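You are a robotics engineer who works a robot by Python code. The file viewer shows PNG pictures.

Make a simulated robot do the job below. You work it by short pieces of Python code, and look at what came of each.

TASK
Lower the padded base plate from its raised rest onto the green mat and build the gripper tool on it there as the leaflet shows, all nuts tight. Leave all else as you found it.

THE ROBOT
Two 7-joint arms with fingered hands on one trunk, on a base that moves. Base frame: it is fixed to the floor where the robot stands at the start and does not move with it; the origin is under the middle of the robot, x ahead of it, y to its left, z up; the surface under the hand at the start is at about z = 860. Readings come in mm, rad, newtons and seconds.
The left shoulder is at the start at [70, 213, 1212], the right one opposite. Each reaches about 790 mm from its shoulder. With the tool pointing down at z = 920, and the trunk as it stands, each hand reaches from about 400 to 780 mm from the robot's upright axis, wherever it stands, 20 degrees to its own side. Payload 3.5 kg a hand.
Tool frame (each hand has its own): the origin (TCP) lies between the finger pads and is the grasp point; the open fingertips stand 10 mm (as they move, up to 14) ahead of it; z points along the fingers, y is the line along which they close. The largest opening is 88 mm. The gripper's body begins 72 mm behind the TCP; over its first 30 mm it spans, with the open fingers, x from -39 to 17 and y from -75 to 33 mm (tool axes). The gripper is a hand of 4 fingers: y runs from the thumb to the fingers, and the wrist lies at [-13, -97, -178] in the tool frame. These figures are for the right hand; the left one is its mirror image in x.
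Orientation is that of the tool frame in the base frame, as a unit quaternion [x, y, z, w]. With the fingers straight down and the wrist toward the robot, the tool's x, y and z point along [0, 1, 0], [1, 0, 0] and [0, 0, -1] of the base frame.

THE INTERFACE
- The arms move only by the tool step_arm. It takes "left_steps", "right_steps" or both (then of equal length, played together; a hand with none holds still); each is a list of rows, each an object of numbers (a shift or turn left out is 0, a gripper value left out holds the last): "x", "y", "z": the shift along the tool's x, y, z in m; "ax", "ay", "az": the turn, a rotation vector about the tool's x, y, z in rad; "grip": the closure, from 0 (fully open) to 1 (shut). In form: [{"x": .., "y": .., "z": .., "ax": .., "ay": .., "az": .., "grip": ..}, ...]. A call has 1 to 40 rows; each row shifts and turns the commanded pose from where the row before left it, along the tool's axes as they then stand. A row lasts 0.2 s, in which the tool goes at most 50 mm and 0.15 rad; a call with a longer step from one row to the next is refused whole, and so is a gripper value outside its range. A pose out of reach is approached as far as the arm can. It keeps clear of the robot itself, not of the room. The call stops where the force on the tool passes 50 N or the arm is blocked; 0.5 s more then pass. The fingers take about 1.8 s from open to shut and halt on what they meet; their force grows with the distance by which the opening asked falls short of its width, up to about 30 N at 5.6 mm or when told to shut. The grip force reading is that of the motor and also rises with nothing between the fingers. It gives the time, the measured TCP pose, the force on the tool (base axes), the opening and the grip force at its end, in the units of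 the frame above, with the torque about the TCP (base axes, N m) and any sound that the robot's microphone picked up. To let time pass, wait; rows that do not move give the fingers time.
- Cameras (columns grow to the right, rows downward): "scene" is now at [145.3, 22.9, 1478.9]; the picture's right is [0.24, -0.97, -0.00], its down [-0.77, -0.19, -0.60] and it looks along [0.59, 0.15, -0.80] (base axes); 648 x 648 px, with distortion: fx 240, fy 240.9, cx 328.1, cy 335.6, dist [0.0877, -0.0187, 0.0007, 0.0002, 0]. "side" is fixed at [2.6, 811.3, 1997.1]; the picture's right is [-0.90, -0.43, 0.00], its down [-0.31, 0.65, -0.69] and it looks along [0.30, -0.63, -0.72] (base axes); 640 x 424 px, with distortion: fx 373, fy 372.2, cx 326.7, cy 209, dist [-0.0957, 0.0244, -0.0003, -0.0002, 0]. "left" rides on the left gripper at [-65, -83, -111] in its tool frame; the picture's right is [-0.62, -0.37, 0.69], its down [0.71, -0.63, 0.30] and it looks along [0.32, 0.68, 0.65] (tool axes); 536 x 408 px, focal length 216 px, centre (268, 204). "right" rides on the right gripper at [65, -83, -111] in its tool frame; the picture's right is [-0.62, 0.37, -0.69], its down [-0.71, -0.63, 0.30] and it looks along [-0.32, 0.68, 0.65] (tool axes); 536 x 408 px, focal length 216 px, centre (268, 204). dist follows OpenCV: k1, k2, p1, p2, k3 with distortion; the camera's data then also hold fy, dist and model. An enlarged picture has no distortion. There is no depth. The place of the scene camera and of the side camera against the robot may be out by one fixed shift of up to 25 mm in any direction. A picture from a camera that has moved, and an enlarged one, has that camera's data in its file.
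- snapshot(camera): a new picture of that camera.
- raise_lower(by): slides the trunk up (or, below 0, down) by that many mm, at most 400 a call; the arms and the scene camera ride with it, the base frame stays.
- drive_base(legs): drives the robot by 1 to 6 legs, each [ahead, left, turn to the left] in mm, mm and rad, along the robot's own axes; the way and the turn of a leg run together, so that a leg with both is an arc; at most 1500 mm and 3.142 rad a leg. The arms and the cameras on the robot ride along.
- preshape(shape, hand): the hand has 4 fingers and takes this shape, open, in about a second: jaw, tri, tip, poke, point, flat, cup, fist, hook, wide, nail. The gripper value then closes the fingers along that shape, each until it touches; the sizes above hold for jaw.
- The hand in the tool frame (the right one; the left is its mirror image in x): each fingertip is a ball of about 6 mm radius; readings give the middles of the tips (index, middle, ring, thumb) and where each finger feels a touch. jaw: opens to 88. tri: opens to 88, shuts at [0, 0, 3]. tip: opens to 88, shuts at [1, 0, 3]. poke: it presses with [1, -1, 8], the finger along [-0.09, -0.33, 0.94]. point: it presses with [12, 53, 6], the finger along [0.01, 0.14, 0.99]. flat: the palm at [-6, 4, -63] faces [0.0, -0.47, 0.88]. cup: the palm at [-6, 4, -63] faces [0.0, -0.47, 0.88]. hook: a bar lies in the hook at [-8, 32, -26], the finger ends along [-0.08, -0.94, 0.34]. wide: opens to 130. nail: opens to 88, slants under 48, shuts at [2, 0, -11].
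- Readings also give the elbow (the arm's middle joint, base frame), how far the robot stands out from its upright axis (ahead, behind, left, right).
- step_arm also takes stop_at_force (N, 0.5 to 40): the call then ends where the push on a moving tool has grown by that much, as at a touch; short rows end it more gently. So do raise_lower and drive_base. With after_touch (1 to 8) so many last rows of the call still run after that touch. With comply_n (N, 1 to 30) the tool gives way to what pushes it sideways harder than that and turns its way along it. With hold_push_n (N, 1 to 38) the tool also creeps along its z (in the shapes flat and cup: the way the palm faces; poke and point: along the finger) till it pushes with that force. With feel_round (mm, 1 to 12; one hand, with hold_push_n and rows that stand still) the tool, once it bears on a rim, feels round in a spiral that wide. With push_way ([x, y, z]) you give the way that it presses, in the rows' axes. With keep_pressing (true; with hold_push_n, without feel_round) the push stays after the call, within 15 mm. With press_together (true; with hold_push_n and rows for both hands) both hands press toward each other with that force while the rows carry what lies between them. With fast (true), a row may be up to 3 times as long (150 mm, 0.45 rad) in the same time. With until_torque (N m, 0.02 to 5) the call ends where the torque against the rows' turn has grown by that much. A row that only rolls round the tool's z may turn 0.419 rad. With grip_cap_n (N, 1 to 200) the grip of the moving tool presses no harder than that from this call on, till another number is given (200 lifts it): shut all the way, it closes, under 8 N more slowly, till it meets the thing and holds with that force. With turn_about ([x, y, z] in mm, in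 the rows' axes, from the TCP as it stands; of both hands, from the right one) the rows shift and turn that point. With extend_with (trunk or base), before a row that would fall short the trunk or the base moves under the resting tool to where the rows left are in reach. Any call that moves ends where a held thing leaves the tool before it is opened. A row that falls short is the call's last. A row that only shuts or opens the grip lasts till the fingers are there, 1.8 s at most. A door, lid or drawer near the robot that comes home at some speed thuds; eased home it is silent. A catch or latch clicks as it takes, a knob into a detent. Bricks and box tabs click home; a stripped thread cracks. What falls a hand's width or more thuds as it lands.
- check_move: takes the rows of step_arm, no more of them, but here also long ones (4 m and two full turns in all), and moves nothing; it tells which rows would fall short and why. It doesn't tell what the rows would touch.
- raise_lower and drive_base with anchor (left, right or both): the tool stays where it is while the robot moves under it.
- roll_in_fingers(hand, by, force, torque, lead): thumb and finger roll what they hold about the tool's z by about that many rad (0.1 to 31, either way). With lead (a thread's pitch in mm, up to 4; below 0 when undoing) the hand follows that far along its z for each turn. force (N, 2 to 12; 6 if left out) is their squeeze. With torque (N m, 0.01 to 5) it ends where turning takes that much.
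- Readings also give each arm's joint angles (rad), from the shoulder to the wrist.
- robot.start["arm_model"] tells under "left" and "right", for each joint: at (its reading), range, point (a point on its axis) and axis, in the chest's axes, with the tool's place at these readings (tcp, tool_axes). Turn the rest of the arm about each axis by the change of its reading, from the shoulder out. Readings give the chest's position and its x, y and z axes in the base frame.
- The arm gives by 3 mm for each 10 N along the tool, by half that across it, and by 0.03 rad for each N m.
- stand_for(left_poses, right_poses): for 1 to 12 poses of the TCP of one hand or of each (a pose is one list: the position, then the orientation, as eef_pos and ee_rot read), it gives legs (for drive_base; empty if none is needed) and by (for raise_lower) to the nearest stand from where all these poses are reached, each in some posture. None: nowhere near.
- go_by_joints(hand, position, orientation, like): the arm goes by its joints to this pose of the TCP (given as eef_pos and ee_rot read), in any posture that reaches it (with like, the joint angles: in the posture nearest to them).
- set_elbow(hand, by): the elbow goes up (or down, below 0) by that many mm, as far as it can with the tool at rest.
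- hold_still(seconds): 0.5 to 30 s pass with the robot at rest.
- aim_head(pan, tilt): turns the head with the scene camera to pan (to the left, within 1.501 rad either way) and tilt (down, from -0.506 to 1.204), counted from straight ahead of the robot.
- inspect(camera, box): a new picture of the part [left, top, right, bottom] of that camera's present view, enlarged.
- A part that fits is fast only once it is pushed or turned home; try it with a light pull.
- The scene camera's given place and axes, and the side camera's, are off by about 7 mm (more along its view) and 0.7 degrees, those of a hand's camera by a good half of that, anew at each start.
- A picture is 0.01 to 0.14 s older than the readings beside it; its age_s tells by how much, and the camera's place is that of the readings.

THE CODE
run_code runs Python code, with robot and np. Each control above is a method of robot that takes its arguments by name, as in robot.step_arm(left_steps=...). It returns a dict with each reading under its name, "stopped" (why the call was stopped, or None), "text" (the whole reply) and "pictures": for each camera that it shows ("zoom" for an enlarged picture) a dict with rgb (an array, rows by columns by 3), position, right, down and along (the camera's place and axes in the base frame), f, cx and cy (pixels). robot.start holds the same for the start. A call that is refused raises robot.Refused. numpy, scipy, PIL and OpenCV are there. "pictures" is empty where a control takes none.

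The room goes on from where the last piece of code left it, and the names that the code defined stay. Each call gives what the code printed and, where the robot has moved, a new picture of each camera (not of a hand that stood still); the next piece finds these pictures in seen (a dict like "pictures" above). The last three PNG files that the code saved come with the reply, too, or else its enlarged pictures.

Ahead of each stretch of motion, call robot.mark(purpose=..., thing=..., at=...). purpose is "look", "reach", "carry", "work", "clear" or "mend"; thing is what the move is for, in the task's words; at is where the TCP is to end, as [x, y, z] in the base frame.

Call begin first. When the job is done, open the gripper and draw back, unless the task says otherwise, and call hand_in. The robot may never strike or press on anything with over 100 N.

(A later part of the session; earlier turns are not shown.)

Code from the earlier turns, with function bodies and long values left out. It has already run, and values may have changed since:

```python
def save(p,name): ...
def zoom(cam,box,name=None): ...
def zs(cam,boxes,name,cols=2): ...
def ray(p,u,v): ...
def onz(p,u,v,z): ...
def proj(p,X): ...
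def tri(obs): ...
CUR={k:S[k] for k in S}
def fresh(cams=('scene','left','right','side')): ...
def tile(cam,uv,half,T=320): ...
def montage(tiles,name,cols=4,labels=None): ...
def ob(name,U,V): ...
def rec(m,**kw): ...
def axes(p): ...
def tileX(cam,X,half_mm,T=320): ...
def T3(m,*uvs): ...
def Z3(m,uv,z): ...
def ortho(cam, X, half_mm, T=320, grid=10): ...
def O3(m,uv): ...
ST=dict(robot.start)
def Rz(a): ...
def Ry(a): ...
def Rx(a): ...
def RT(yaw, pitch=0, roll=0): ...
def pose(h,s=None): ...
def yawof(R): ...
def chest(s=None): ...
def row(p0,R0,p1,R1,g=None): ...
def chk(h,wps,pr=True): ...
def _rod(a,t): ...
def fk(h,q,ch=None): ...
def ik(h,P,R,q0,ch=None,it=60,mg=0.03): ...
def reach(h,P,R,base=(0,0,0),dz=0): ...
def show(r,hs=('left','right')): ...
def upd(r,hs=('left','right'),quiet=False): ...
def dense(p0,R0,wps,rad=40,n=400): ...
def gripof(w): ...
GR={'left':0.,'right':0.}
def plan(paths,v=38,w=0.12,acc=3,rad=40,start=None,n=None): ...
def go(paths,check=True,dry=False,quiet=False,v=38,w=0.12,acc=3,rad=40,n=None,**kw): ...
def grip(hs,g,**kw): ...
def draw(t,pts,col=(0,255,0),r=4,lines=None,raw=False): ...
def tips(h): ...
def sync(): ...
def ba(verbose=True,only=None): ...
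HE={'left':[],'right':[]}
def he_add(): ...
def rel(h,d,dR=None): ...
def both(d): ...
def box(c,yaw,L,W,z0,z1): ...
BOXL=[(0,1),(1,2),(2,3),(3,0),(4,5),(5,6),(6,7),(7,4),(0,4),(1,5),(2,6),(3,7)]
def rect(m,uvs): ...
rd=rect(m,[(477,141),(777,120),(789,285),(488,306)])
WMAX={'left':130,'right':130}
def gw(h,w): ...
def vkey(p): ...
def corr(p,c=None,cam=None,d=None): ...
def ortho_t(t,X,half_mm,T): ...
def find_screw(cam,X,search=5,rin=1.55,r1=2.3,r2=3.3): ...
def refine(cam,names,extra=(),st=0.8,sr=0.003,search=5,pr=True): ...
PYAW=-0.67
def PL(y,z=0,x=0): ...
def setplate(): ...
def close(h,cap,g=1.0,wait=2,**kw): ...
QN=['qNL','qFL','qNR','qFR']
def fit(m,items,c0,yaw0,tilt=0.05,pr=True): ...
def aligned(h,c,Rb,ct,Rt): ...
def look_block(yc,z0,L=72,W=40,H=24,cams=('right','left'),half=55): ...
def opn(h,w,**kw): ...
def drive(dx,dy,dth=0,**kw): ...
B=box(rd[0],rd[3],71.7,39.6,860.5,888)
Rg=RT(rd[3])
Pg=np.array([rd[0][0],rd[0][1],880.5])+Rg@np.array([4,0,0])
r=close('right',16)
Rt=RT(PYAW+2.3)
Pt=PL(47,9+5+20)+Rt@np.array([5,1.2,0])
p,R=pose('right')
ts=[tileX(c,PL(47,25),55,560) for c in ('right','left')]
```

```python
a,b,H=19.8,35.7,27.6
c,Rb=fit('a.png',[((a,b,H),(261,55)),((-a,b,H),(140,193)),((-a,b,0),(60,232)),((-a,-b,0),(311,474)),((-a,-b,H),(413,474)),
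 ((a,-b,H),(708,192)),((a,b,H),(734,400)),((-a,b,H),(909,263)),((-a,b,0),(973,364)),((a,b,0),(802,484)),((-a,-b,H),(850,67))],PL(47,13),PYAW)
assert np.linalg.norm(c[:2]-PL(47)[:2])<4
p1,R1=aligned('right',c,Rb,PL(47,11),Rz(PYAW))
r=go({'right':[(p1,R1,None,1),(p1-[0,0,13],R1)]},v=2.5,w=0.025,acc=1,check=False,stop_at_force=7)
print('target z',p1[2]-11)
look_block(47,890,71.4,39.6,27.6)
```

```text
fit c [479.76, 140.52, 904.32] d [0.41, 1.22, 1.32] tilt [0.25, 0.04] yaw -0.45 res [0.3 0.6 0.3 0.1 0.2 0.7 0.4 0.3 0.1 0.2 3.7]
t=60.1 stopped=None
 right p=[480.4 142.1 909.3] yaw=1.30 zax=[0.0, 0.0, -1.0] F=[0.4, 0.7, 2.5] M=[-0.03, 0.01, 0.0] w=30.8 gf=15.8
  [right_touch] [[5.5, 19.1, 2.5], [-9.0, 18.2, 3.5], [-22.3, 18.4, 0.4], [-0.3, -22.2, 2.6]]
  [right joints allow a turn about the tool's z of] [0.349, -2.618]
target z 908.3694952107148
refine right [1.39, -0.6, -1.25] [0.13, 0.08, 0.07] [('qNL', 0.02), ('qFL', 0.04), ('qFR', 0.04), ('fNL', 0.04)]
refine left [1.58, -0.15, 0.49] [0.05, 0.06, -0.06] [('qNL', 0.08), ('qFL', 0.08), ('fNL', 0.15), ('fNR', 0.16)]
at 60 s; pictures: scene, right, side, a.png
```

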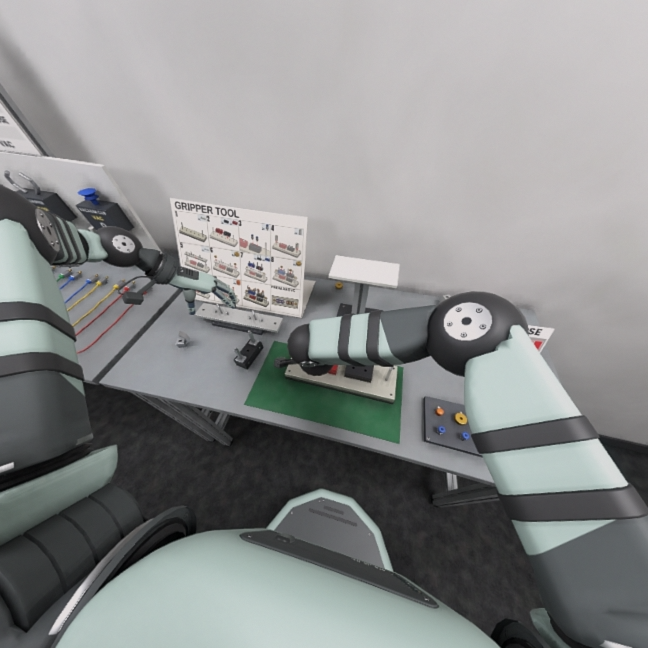

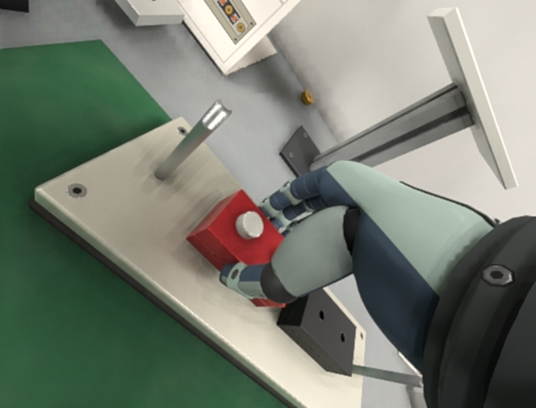

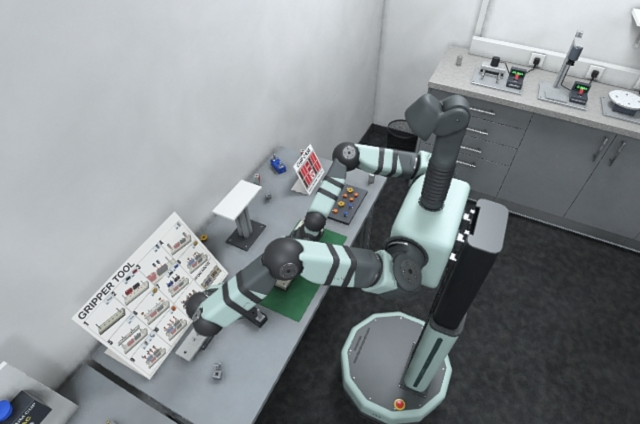

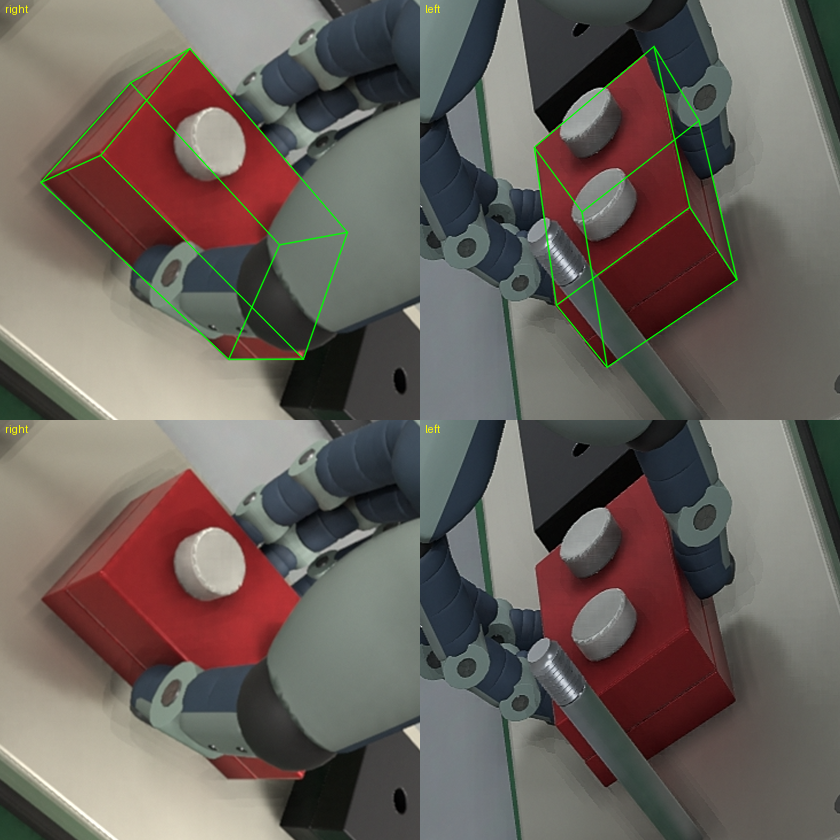

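```python
refine('scene',QN+['fNL','fFL','tNL'],st=2)
montage([ortho('scene',(381.6,-162.7,894.4),14,320),ortho('scene',(381.4,-212.9,894.4),14,320),ortho('scene',PL(-31,24),14,320),ortho('scene',PL(-63,24),14,320)],'b.png')
robot.mark(purpose='clear',thing='red block',at=[480,142,980])
opn('right',58)
p,R=pose('right')
robot.mark(purpose='reach',thing='air fitting',at=[382,-163,888])
go({'right':[(p+[0,0,85],R,None,40),((420,-60,1000),RT(0),None,60),((382,-163,945),RT(0))]},v=38)
def shape(h,s):
    r=upd(robot.preshape(shape=s,hand=h),(h,)); GR[h]=0; WMAX[h]=130 if s=='wide' else 88; print(ST[h+'_fingertips'])
shape('right','tip')
```

```text
refine scene [-0.01, 0.2, -0.11] [0.01, 0.0, -0.02] [('qNL', 0.01), ('qNR', 0.05), ('qFR', 0.07), ('fFL', 0.02)]
right hand would fall short: row 12, 13 (row 12: joint 4 at its end (1 is at the shoulder); short by 19.0 mm and 0.0 rad; the last pose is in reach with the trunk moved by 50.0 mm; with extend_with the robot looks for a place from which the rows are in reach)
right fingertips at the last pose, as now bent (base frame): [[418.0, -157.0, 940.0], [417.0, -171.0, 941.0], [418.0, -185.0, 944.0], [347.0, -163.0, 941.0]]
Traceback (most recent call last):
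  File "code40", line 8, in <module>
    go({'right':[(p+[0,0,85],R,None,40),((420,-60,1000),RT(0),None,60),((382,-163,945),RT(0))]},v=38)
    ~~^^^^^^^^^^^^^^^^^^^^^^^^^^^^^^^^^^^^^^^^^^^^^^^^^^^^^^^^^^^^^^^^^^^^^^^^^^^^^^^^^^^^^^^^^^^^^^^
  File "code15", line 79, in go
    print(c['text']); raise RuntimeError('not in reach')
                      ^^^^^^^^^^^^^^^^^^^^^^^^^^^^^^^^^^
RuntimeError: not in reach
at 62 s; pictures: scene, right, side, b.png
```

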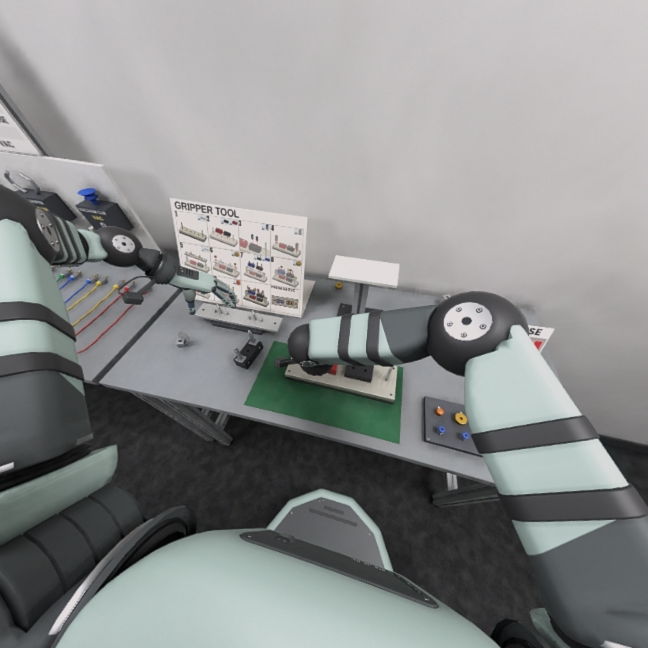

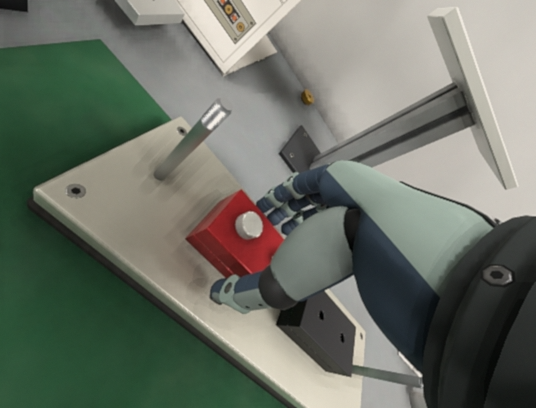

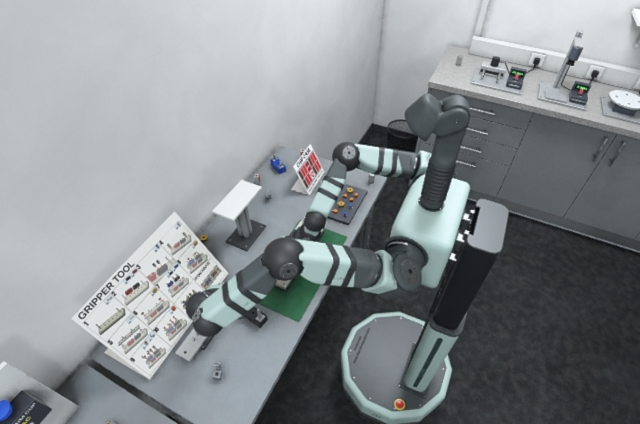

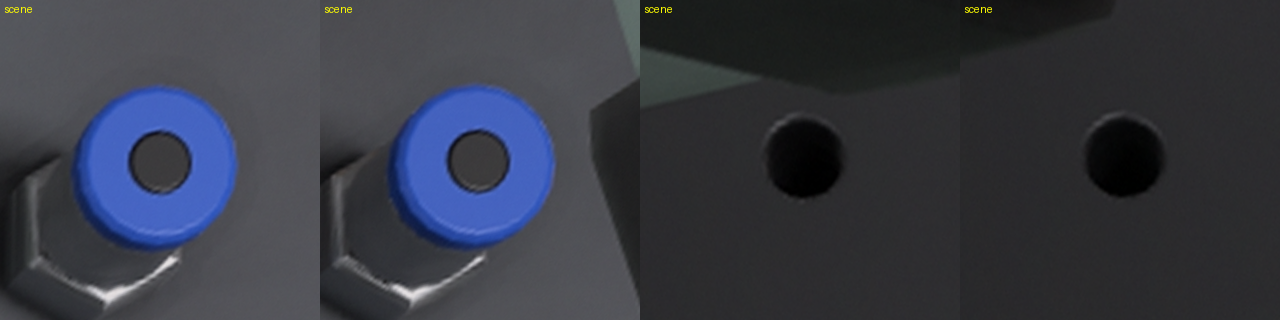

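```python
F1=O3('b.png',(160.5,161.5)); F2=O3('b.png',(479,160)); H1=O3('b.png',(804,156)); H2=O3('b.png',(1124,156)); print(F1,F2,H1,H2,PL(-31,24),PL(-63,24))
robot.mark(purpose='clear',thing='red block',at=[480,142,970])
upd(robot.raise_lower(by=60))
p,R=pose('right')
robot.mark(purpose='reach',thing='air fitting',at=[382,-163,888])
chk('right',[((440,0,1000),RT(0)),((400,-100,975),RT(0)),((382,-163,930),RT(0)),((382,-163,888),RT(0)),((382,-213,888),RT(0)),((382,-213,925),RT(0))])
def shape(h,s):
    r=upd(robot.preshape(shape=s,hand=h),(h,)); GR[h]=0; WMAX[h]=130 if s=='wide' else 88; print(ST[h+'_fingertips'])
go({'right':[((440,20,1000),RT(0),None,60),((400,-100,978),RT(0),None,50),((382,-163,930),RT(0))]},v=38)
shape('right','tip')
```

```text
[ 381.5 -162.7  894.4] [ 381.4 -212.8  894.4] [478.8  61.  914. ] [478.4  29.  914. ] [478.4  61.3 914. ] [478.1  29.3 914. ]
t=63.7 stopped=None
 left p=[ 505.9  438.  1079.6] yaw=-60.09 zax=[0.0019, 0.0005, -1.0] F=[0.2, 0.8, -0.3] M=[0.0, -0.02, -0.03] w=86.3 gf=0.1
 right p=[481.8 143.  968.7] yaw=1.30 zax=[-0.0014, -0.0014, -1.0] F=[0.4, -0.3, -0.5] M=[0.02, 0.0, 0.0] w=58.6 gf=0.1
right every row is in reach
right fingertips at the last pose, as now bent (base frame): [[417.0, -208.0, 922.0], [416.0, -222.0, 923.0], [417.0, -236.0, 926.0], [346.0, -214.0, 923.0]]
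t=66.7 stopped=None
 right p=[ 381.4 -164.8  930.6] yaw=0.16 zax=[0.0, 0.0, -1.0] F=[0.2, -0.8, 0.6] M=[-0.03, -0.02, -0.01] w=58.6 gf=0.1
  [right joints allow a turn about the tool's z of] [0.0, 0.0]
t=67.6 stopped=None
 right p=[ 381.3 -165.2  931. ] yaw=0.00 zax=[0.0, 0.0, -1.0] F=[0.0, 0.3, -0.1] M=[0.01, -0.03, 0.03] w=77.2 gf=0.0
[[1.5, 48.9, 2.1], [-7.3, -3.4, -37.7], [-20.8, -6.1, -42.3], [-0.4, -48.7, 2.1]]
at 68 s; pictures: scene, right, left, side
```

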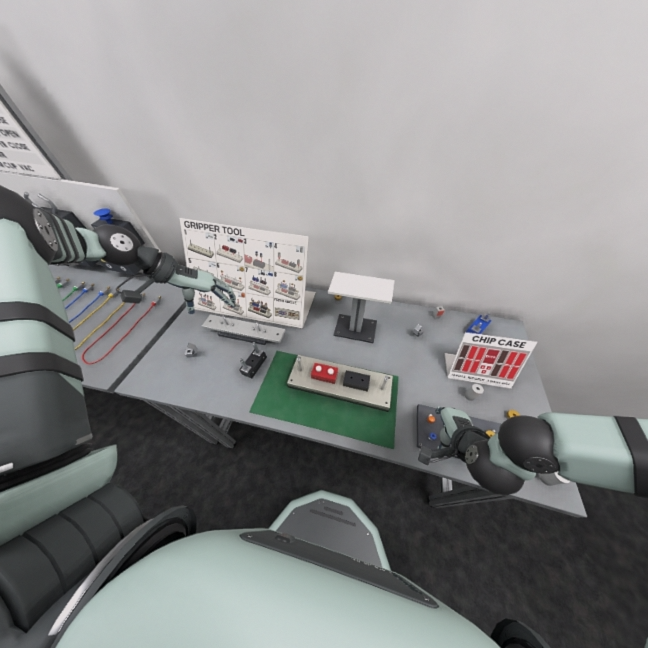

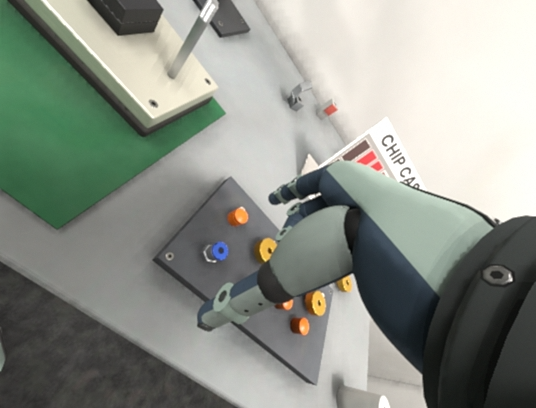

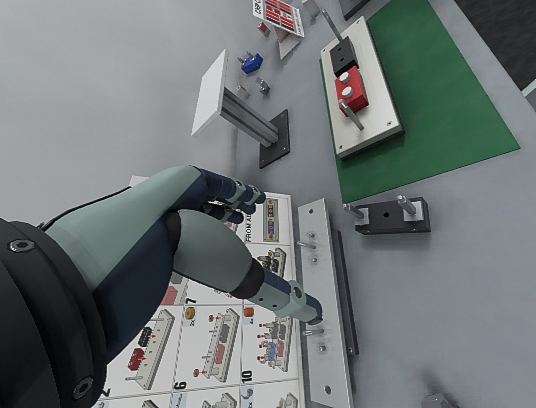

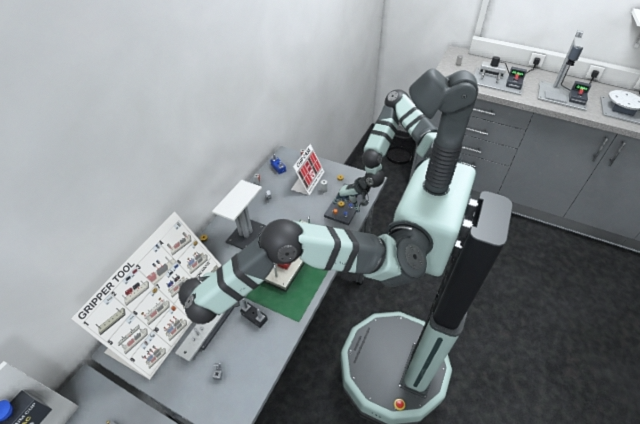

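```python
Pg=np.array([F1[0]-1.0,F1[1]-0.3,890.5])
go({'right':[(Pg+[0,0,16],RT(0),gw('right',32),8),(Pg,RT(0),gw('right',28))]},v=9,acc=2)
sync(); he_add()
refine('scene',QN+['fNL','fFL','tNL'],st=2); refine('right',QN+['tNL','tFR'],st=1.5)
print(ST['right_fingertips'])
ts=[draw(draw(tileX(c,Pg,28,420),tips('right')[[0,3]]),[F1,F1-[0,0,20]],(255,0,0)) for c in ('right','scene','side')]
montage(ts,'a.png',cols=3)
```

```text
t=69.8 stopped=None
 right p=[ 379.6 -161.8  891.2] yaw=0.00 zax=[0.0, 0.0, -1.0] F=[-0.4, 0.7, -0.2] M=[0.02, -0.01, 0.0] w=25.6 gf=0.1
  [right joints allow a turn about the tool's z of] [0.0, 0.0]
refine scene [-0.5, 0.13, -0.36] [0.02, -0.03, -0.01] [('qNL', 0.02), ('qNR', 0.02), ('qFR', 0.02), ('fNL', 0.07), ('fFL', 0.03)]
refine right [1.07, -0.52, -0.31] [-0.02, 0.03, 0.01] [('qNR', 0.04), ('qFR', 0.04)]
[[1.2, 13.8, 1.9], [-6.6, -3.4, -39.6], [-21.1, -5.7, -47.1], [0.9, -16.9, 1.7]]
at 70 s; pictures: scene, right, side, a.png
```

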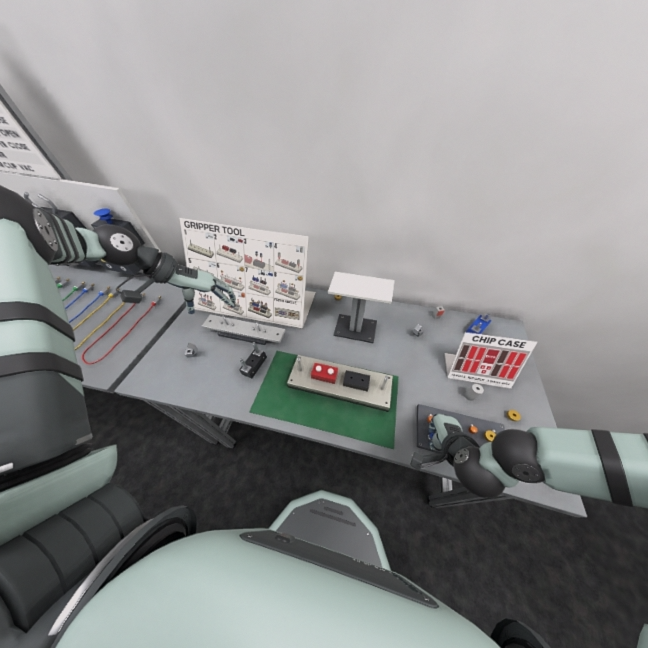

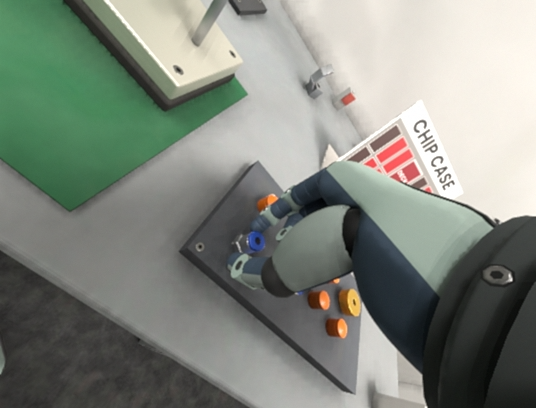

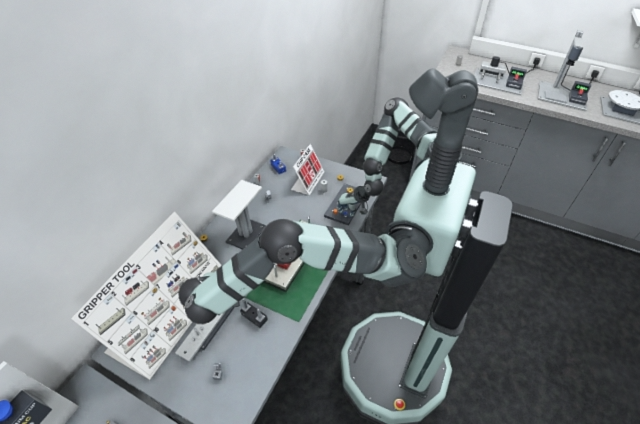

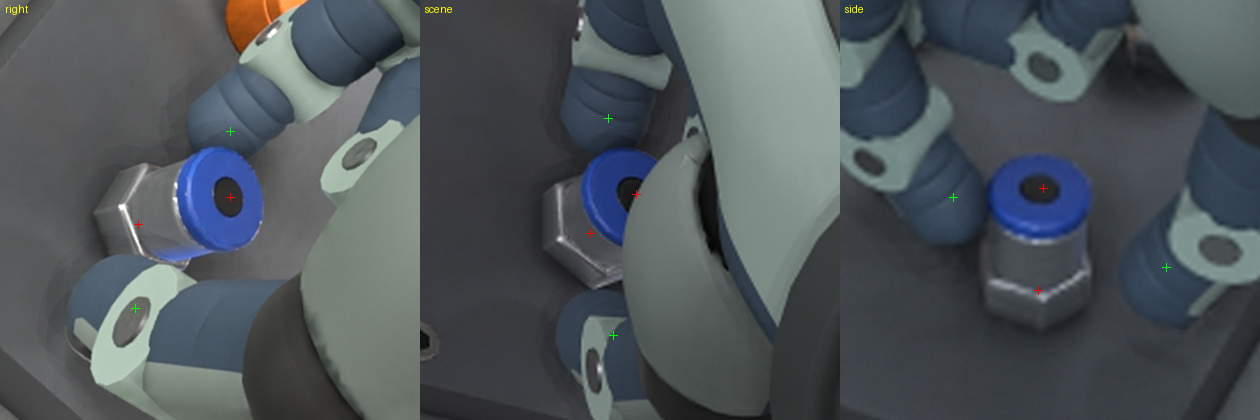

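```python
m='a.png'
refine('right',QN,extra=[('F1',F1)+ob(m,227.5,196)],st=1.5)
ti=T3(m,(230,127),(604,109),(946,201)); tt=T3(m,(119,306),(600,334),(1163,282)); print(ti,tt,tips('right')[[0,3]],T3(m,(227.5,196),(1039,189)),F1)
def camtool(h):
    q=corr(CUR[h]); p,R=pose(h); return R.T@(q['position']-p),R.T@axes(q)
print(camtool('right')[0], np.mean([e[0] for e in HE['right']],0),np.std([e[0] for e in HE['right']],0),len(HE['right']))
print(np.mean([e[0] for e in HE['left']],0),np.std([e[0] for e in HE['left']],0))
q=corr(CUR['right']); print('tips in cam',axes(q).T@(ti[0]-q['position']),axes(q).T@(tt[0]-q['position']))
```

```text
refine right [0.94, -0.52, 0.31] [-0.13, 0.12, 0.03] [('qNR', 0.05), ('qFR', 0.05), ('F1', 0.06)]
(array([ 394.5, -160.4,  888.8]), [0.5, 0.4, 0.3]) (array([ 362.7, -159.8,  887.7]), [0.3, 0.4, 0.1]) [[ 393.4 -160.6  889.3]
 [ 362.7 -160.9  889.5]] (array([ 382.3, -163.4,  893.3]), [0.1, 0.1]) [ 381.5 -162.7  894.4]
[  60.7  -81.2 -111.1] [  66.9  -84.1 -112.3] [0.7 0.9 0.8] 14
[ -65.5  -83.5 -110.2] [0.7 0.8 0.9]
tips in cam [ -7.6  16.8 159.1] [-20.2  36.7 137.7]
at 70 s; pictures: 501_zoom.png, 502_zoom.png
```

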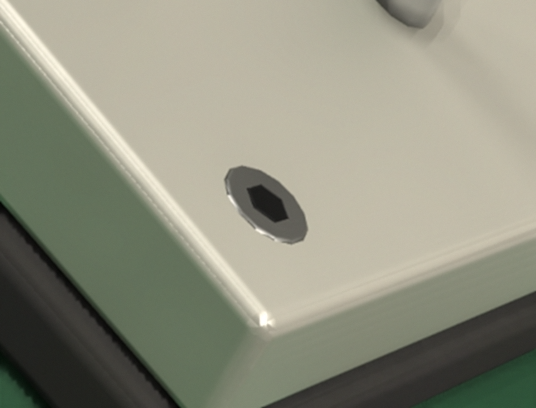

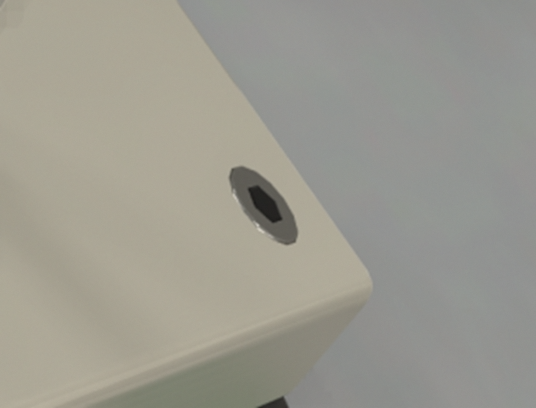

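```python
PIN={'right':np.array([-13.9,26.75,148.4])}
def pinch(h):
    q=corr(CUR[h]); return q['position']+axes(q)@PIN[h]
go({'right':[rel('right',(2.6,-2.5,0))]},n=2,check=False,quiet=True)
r=close('right',9,wait=1)
p,R=pose('right')
Pt=np.array([H1[0]+1.3,H1[1]-1.3,914+(890.8-874)+15])
robot.mark(purpose='carry',thing='air fitting',at=(Pt-[0,0,15]).tolist())
go({'right':[(p+[0,0,20],R)]},v=7,acc=2,check=False)
sync(); he_add()
ts=[tileX(c,pinch('right')-[0,0,8],28,420) for c in ('right','scene','side')]
montage(ts,'a.png',cols=3)
```

```text
t=72.7 stopped=None
 right p=[ 382.8 -164.7  891.7] yaw=0.00 zax=[0.0, 0.0, -1.0] F=[0.2, 0.1, 0.1] M=[-0.02, -0.03, -0.02] w=9.7 gf=8.9
  [left_mean force] [0.05, 0.12, -0.01]
  [right_mean force] [0.34, -0.15, 0.04]
  [right_touch] [[1.5, 6.5, 3.6], None, None, [0.9, -6.9, 1.7]]
  [right joints allow a turn about the tool's z of] [0.0, 0.0]
t=74.2 stopped=None
 right p=[ 382.7 -164.8  911.8] yaw=-0.00 zax=[0.0014, 0.0014, -1.0] F=[-0.3, -1.0, -0.4] M=[-0.07, -0.01, -0.02] w=8.8 gf=9.0
  [right_touch] [[-0.1, 5.4, 3.7], None, None, [0.7, -6.7, 2.0]]
  [right joints allow a turn about the tool's z of] [0.0, 0.0]
at 74 s; pictures: scene, right, side, a.png
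```

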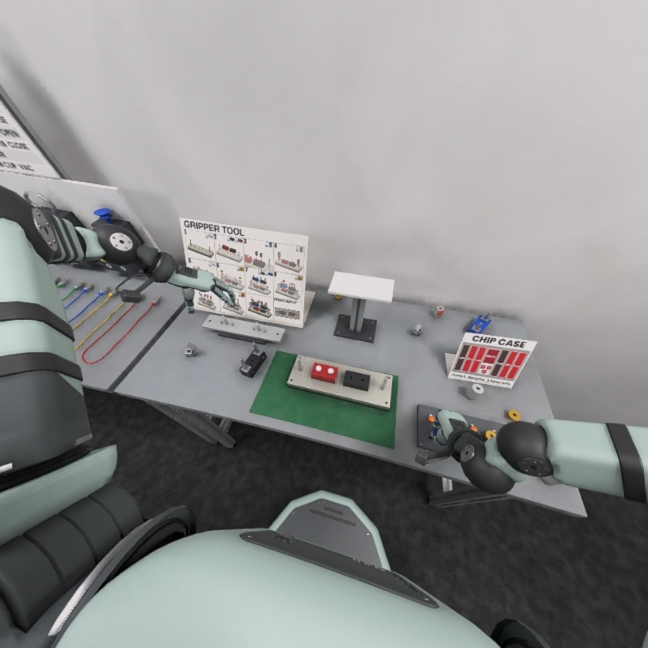

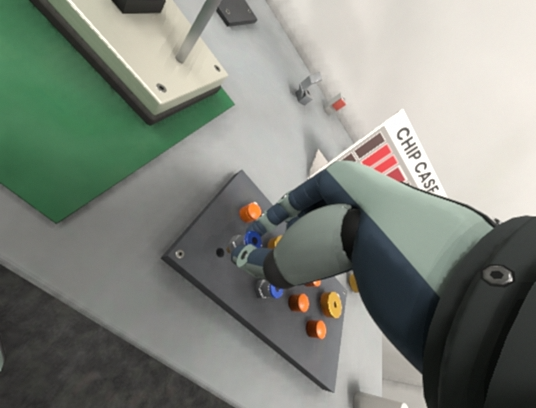

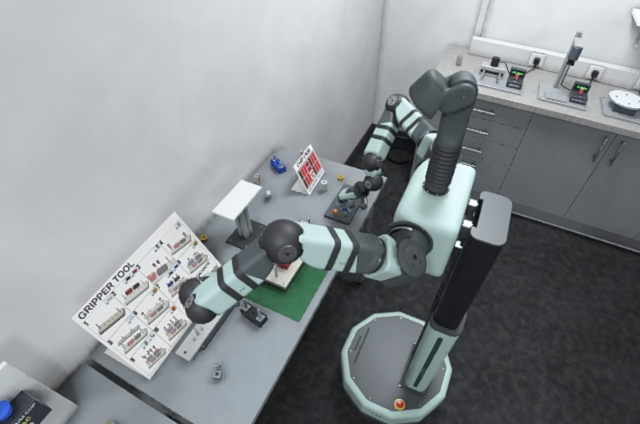

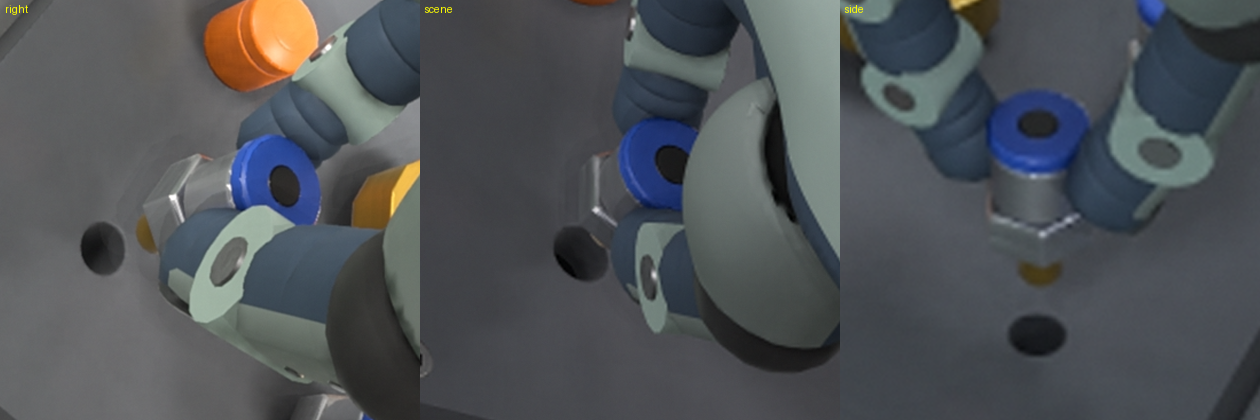

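```python
Pt=np.array([H1[0]+0.8,H1[1]-1.3,945.5])
go({'right':[((398,-125,965),RT(0),None,40),((432,35,975),RT(0),None,45),(Pt+[0,0,18],RT(0),None,14),(Pt,RT(0))]},v=36)
def views(X,half,cams=('right','left'),T=560,name='a.png',marks=None,ref=True):
    sync(); he_add()
    if ref:
        for c in cams:
            if c!='side': refine(c,QN+['fNL','fNR','fFR','fFL'],st=1.5)
    ts=[tileX(c,X,half,T) for c in cams]
    if marks is not None: ts=[draw(t,marks,(255,0,0),r=3) for t in ts]
    montage(ts,name,cols=len(cams))
views(H1+[0,0,16],24,('right','left','side'),T=420,marks=[H1,H1+[0,0,4],H1+[0,0,34]])
```

```text
t=76.8 stopped=None
 right p=[480.7  60.6 943.3] yaw=-0.00 zax=[-0.0014, -0.0014, -1.0] F=[-0.5, -0.7, 0.5] M=[0.02, 0.03, 0.01] w=8.7 gf=9.3
  [right_touch] [[0.3, 5.9, 2.8], None, None, [0.8, -6.9, 1.6]]
  [right joints allow a turn about the tool's z of] [0.698, -3.316]
refine right [1.85, 0.16, -0.91] [0.03, 0.13, 0.01] [('qFL', 0.04), ('qNR', 0.07), ('qFR', 0.2), ('fNL', 0.03), ('fNR', 0.22), ('fFR', 0.08), ('fFL', 0.05)]
refine left [-1.27, 0.04, 1.18] [0.12, -0.0, 0.03] [('qNL', 0.07), ('qFL', 0.02), ('qNR', 0.07), ('fNL', 0.09), ('fNR', 0.23), ('fFL', 0.13)]
at 77 s; pictures: scene, right, side, a.png
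```

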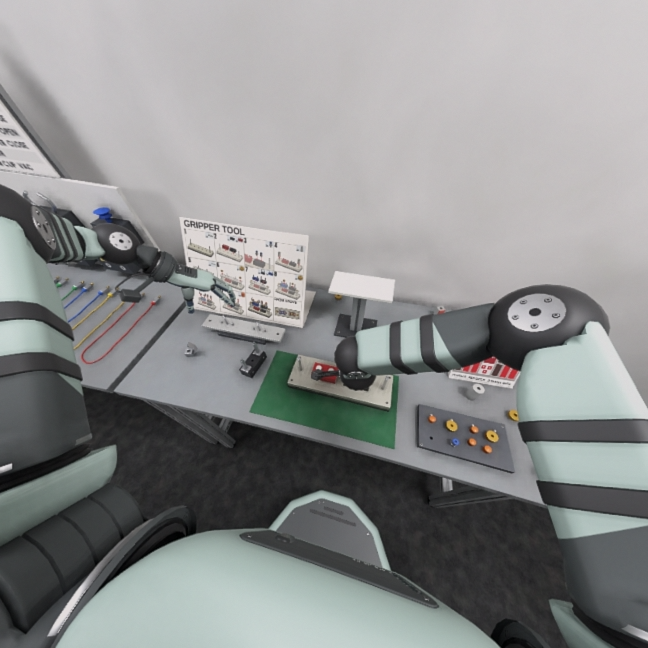

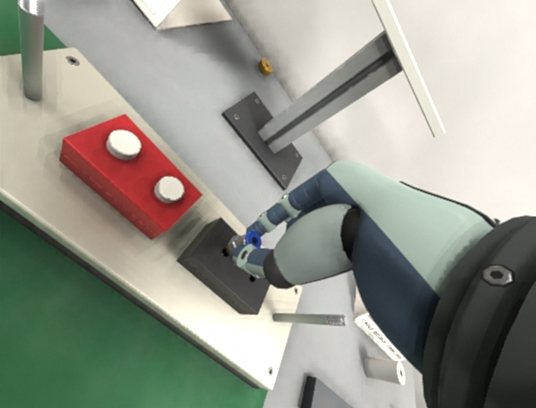

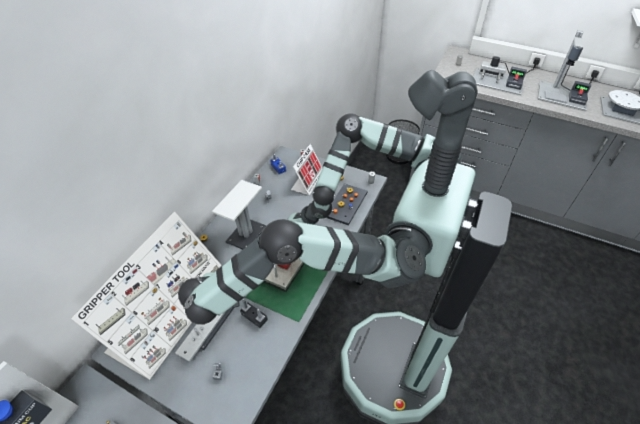

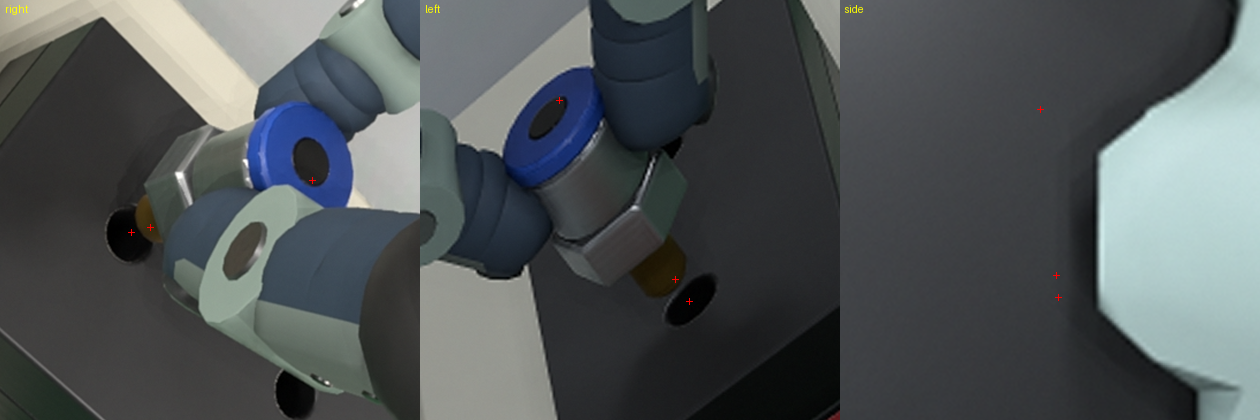

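```python
m='a.png'
top=T3(m,(311,161),(547,118)); hole=T3(m,(130,234),(690.5,299.5)); print(top,hole,pinch('right'))
def circ(c,r,R=np.eye(3),n=40):
    a=np.linspace(0,2*np.pi,n,endpoint=False); return np.array(c)+np.stack([r*np.cos(a),r*np.sin(a),0*a],1)@R.T
def drawc(t,cs,col=(0,255,0)):
    for P in cs: t=draw(t,P,col,lines=[(i,(i+1)%len(P)) for i in range(len(P))])
    return t
def bright(t,g=0.6):
    t=dict(t); t['rgb']=(255*(t['rgb']/255.)**g).astype('uint8'); return t
T0=top[0]
cs=[circ(T0,2.7),circ(T0-[0,0,1],7),circ(T0-[0,0,20],8.6),circ(T0-[0,0,26],3),circ(T0-[0,0,28],2)]
montage([drawc(bright(tileX(c,T0-[0,0,17],20,600)),cs) for c in ('right','left')],'b.png',cols=2)
```

```text
(array([480.7,  62.1, 947.9]), [0.1, 0.1]) (array([478.5,  61.1, 914.3]), [0.1, 0.1]) [479.9  62.3 940.9]
at 77 s; pictures: b.png
```

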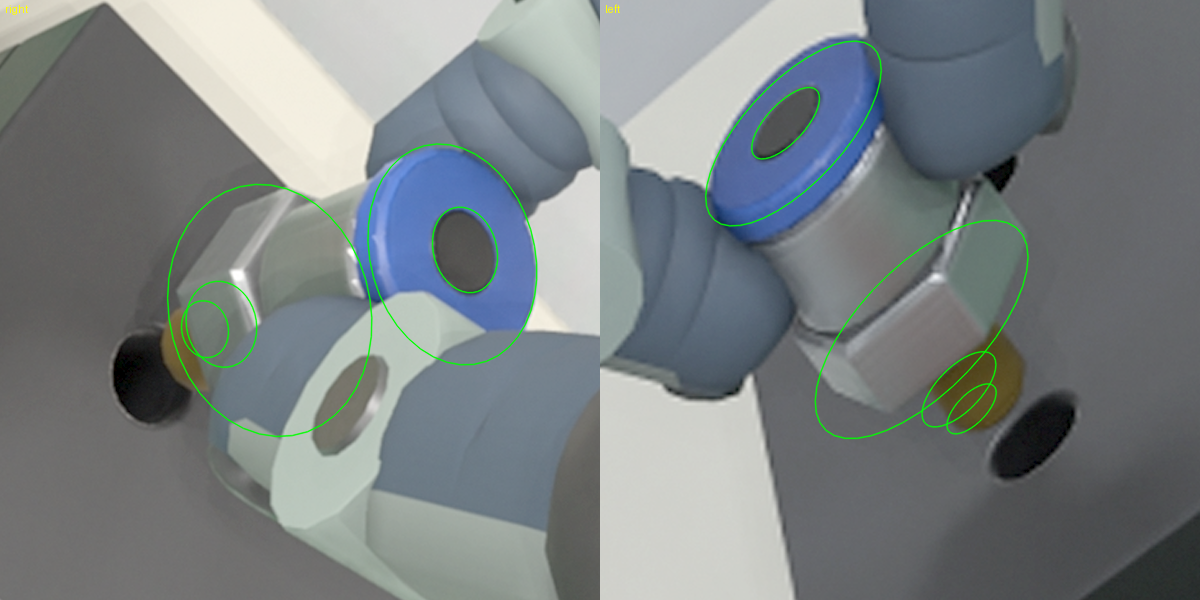

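```python
robot.mark(purpose='work',thing='air fitting',at=[479.5,59.6,930])
p,R=pose('right'); p1=p+[-1.2,-1.0,-1.5]
r=go({'right':[(p1,R,None,0.5),(p1-[0,0,14],R)]},v=1.8,acc=1,check=False,stop_at_force=4)
views(H1+[0,0,10],24,T=500,marks=[H1,H1+[0,0,20]])
```

```text
t=78.7 stopped=stopped in row 7 (right hand): the force on the tool changed by as much as was asked; the commanded pose now lies on the row's line, as far along as the tool got
 right p=[478.4  59.2 938.4] yaw=-0.00 zax=[-0.0014, -0.0014, -1.0] F=[0.1, -0.4, 0.2] M=[0.02, 0.0, -0.01] w=8.7 gf=9.4
  [right_touch] [[0.2, 5.4, 2.7], None, None, [1.1, -6.7, 2.4]]
  [right joints allow a turn about the tool's z of] [0.698, -3.316]
  [stopped in row 7 (right hand)] the force on the tool changed by as much as was asked; the commanded pose now lies on the row's line, as far along as the tool got
refine right [2.23, -0.74, -0.08] [0.04, 0.14, 0.0] [('qFL', 0.04), ('qNR', 0.11), ('qFR', 0.17), ('fNL', 0.06), ('fNR', 0.14), ('fFR', 0.05), ('fFL', 0.06)]
refine left [-1.14, 0.18, 1.12] [0.11, 0.0, 0.03] [('qNL', 0.07), ('qFL', 0.02), ('qNR', 0.06), ('fNL', 0.11), ('fNR', 0.19), ('fFL', 0.08)]
at 79 s; pictures: scene, right, side, a.png
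```

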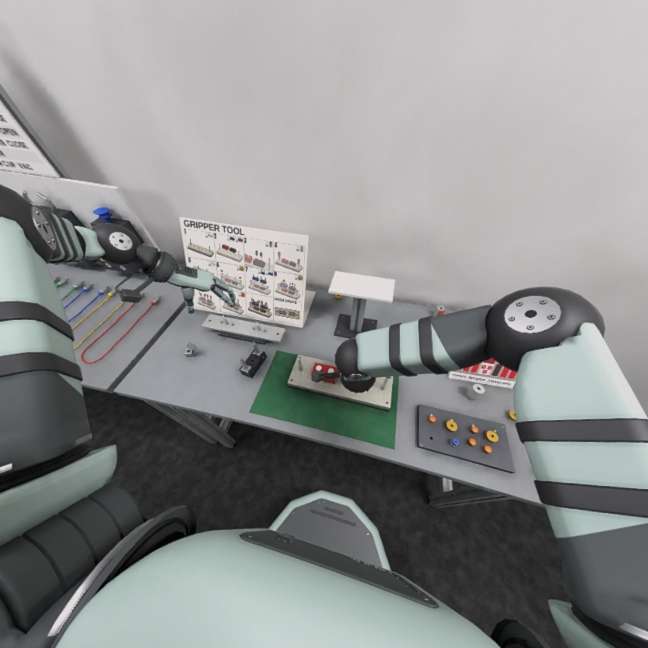

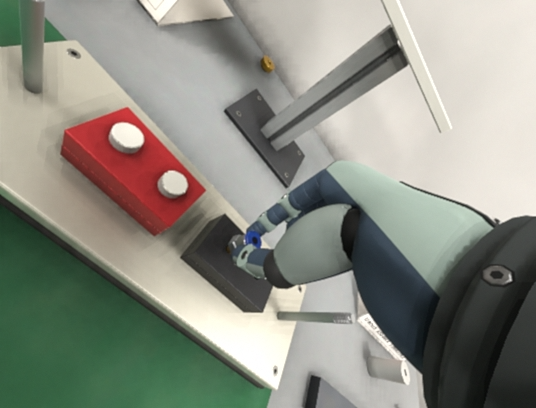

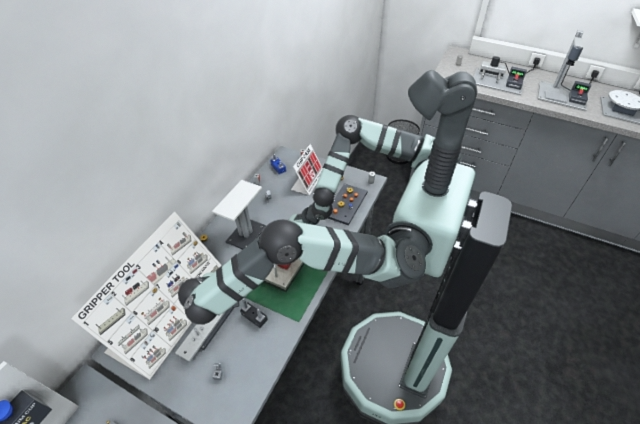

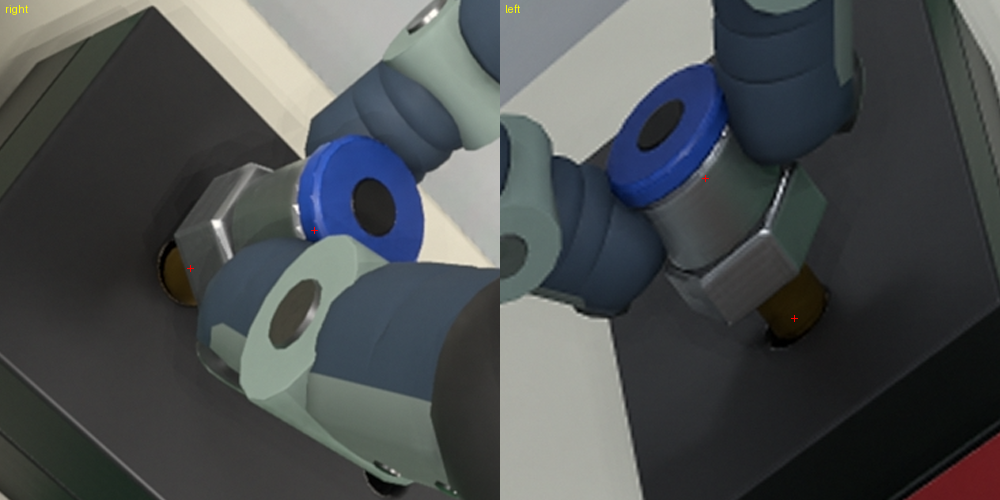

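```python
print('top',T3('a.png',(374,206),(660,124)))
r=upd(robot.step_arm(right_steps=[{'x':0}]*3,hold_push_n=3,keep_pressing=True),('right',))
r=upd(robot.roll_in_fingers(hand='right',by=6.28,force=6,torque=0.1,lead=1.0),('right',))
print(r['text'][-600:])
views(H1+[0,0,10],24,T=500,marks=[H1,H1+[0,0,20]])
```

```text
top (array([479.4,  61.2, 942.3]), [0.1, 0.1])
t=79.5 stopped=None
 right p=[478.2  60.1 935.5] yaw=0.00 zax=[0.0, 0.0, -1.0] F=[1.1, 0.4, 0.2] M=[0.0, -0.04, 0.02] w=8.6 gf=9.1
  [left_mean force] [0.08, 0.13, -0.39]
  [right_mean force] [0.41, 0.28, -0.26]
  [right_still pressing with] 3
  [right_touch] [[-0.1, 6.3, 2.3], None, None, [0.5, -6.9, 1.7]]
  [right joints allow a turn about the tool's z of] [0.698, -3.316]
t=98.1 stopped=None
 right p=[477.8  59.1 924.2] yaw=0.00 zax=[0.0014, -0.0014, -1.0] F=[0.7, -1.1, 3.8] M=[-0.01, -0.06, -0.02] w=17.7 gf=0.1
  [right_still pressing with] 3
  [right_touch] [[4.9, 14.1, 9.0], None, None, None]
  [fingers rolled] 6.231
  [strokes] 9
right_gripper_force: 0.1
right_shape: tip
right_fingertips: [[2.1, 13.3, 3.0], [-7.6, -1.9, -43.0], [-21.4, -5.7, -49.4], [-0.5, -15.0, 1.8]]
right_touch: [[4.9, 14.1, 9.0], -, -, -]
right_joint angles: [1.798, -0.099, 0.913, 1.74, 1.026, 0.513, 0.265]
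right_elbow: [360.7, -119.2, 1317.3]
trunk travel left (down, up): [-828.0, 12.0]
robot x, y, heading: [2.7, 39.8, -0.004]
stands out: [556.0, 265.0, 576.0, 270.0]
chest position: [8.9, 42.0, 1264.8]
chest axes: [[1.0, -0.0002, -0.0032], [0.0002, 1.0, -0.0018], [0.0032, 0.0018, 1.0]]
head pan, tilt: [0.243, 0.92]
fingers rolled: 6.231
strokes: 9
refine right [1.7, -0.99, -1.08] [0.08, 0.03, 0.01] [('qFL', 0.01), ('qNR', 0.02), ('fNL', 0.07), ('fNR', 0.1), ('fFR', 0.07), ('fFL', 0.02)]
refine left [-1.18, 0.17, 1.14] [0.11, 0.0, 0.03] [('qNL', 0.08), ('qFL', 0.01), ('qNR', 0.07), ('fNL', 0.14), ('fNR', 0.2), ('fFL', 0.08)]
at 98 s; pictures: scene, right, side, a.png
```

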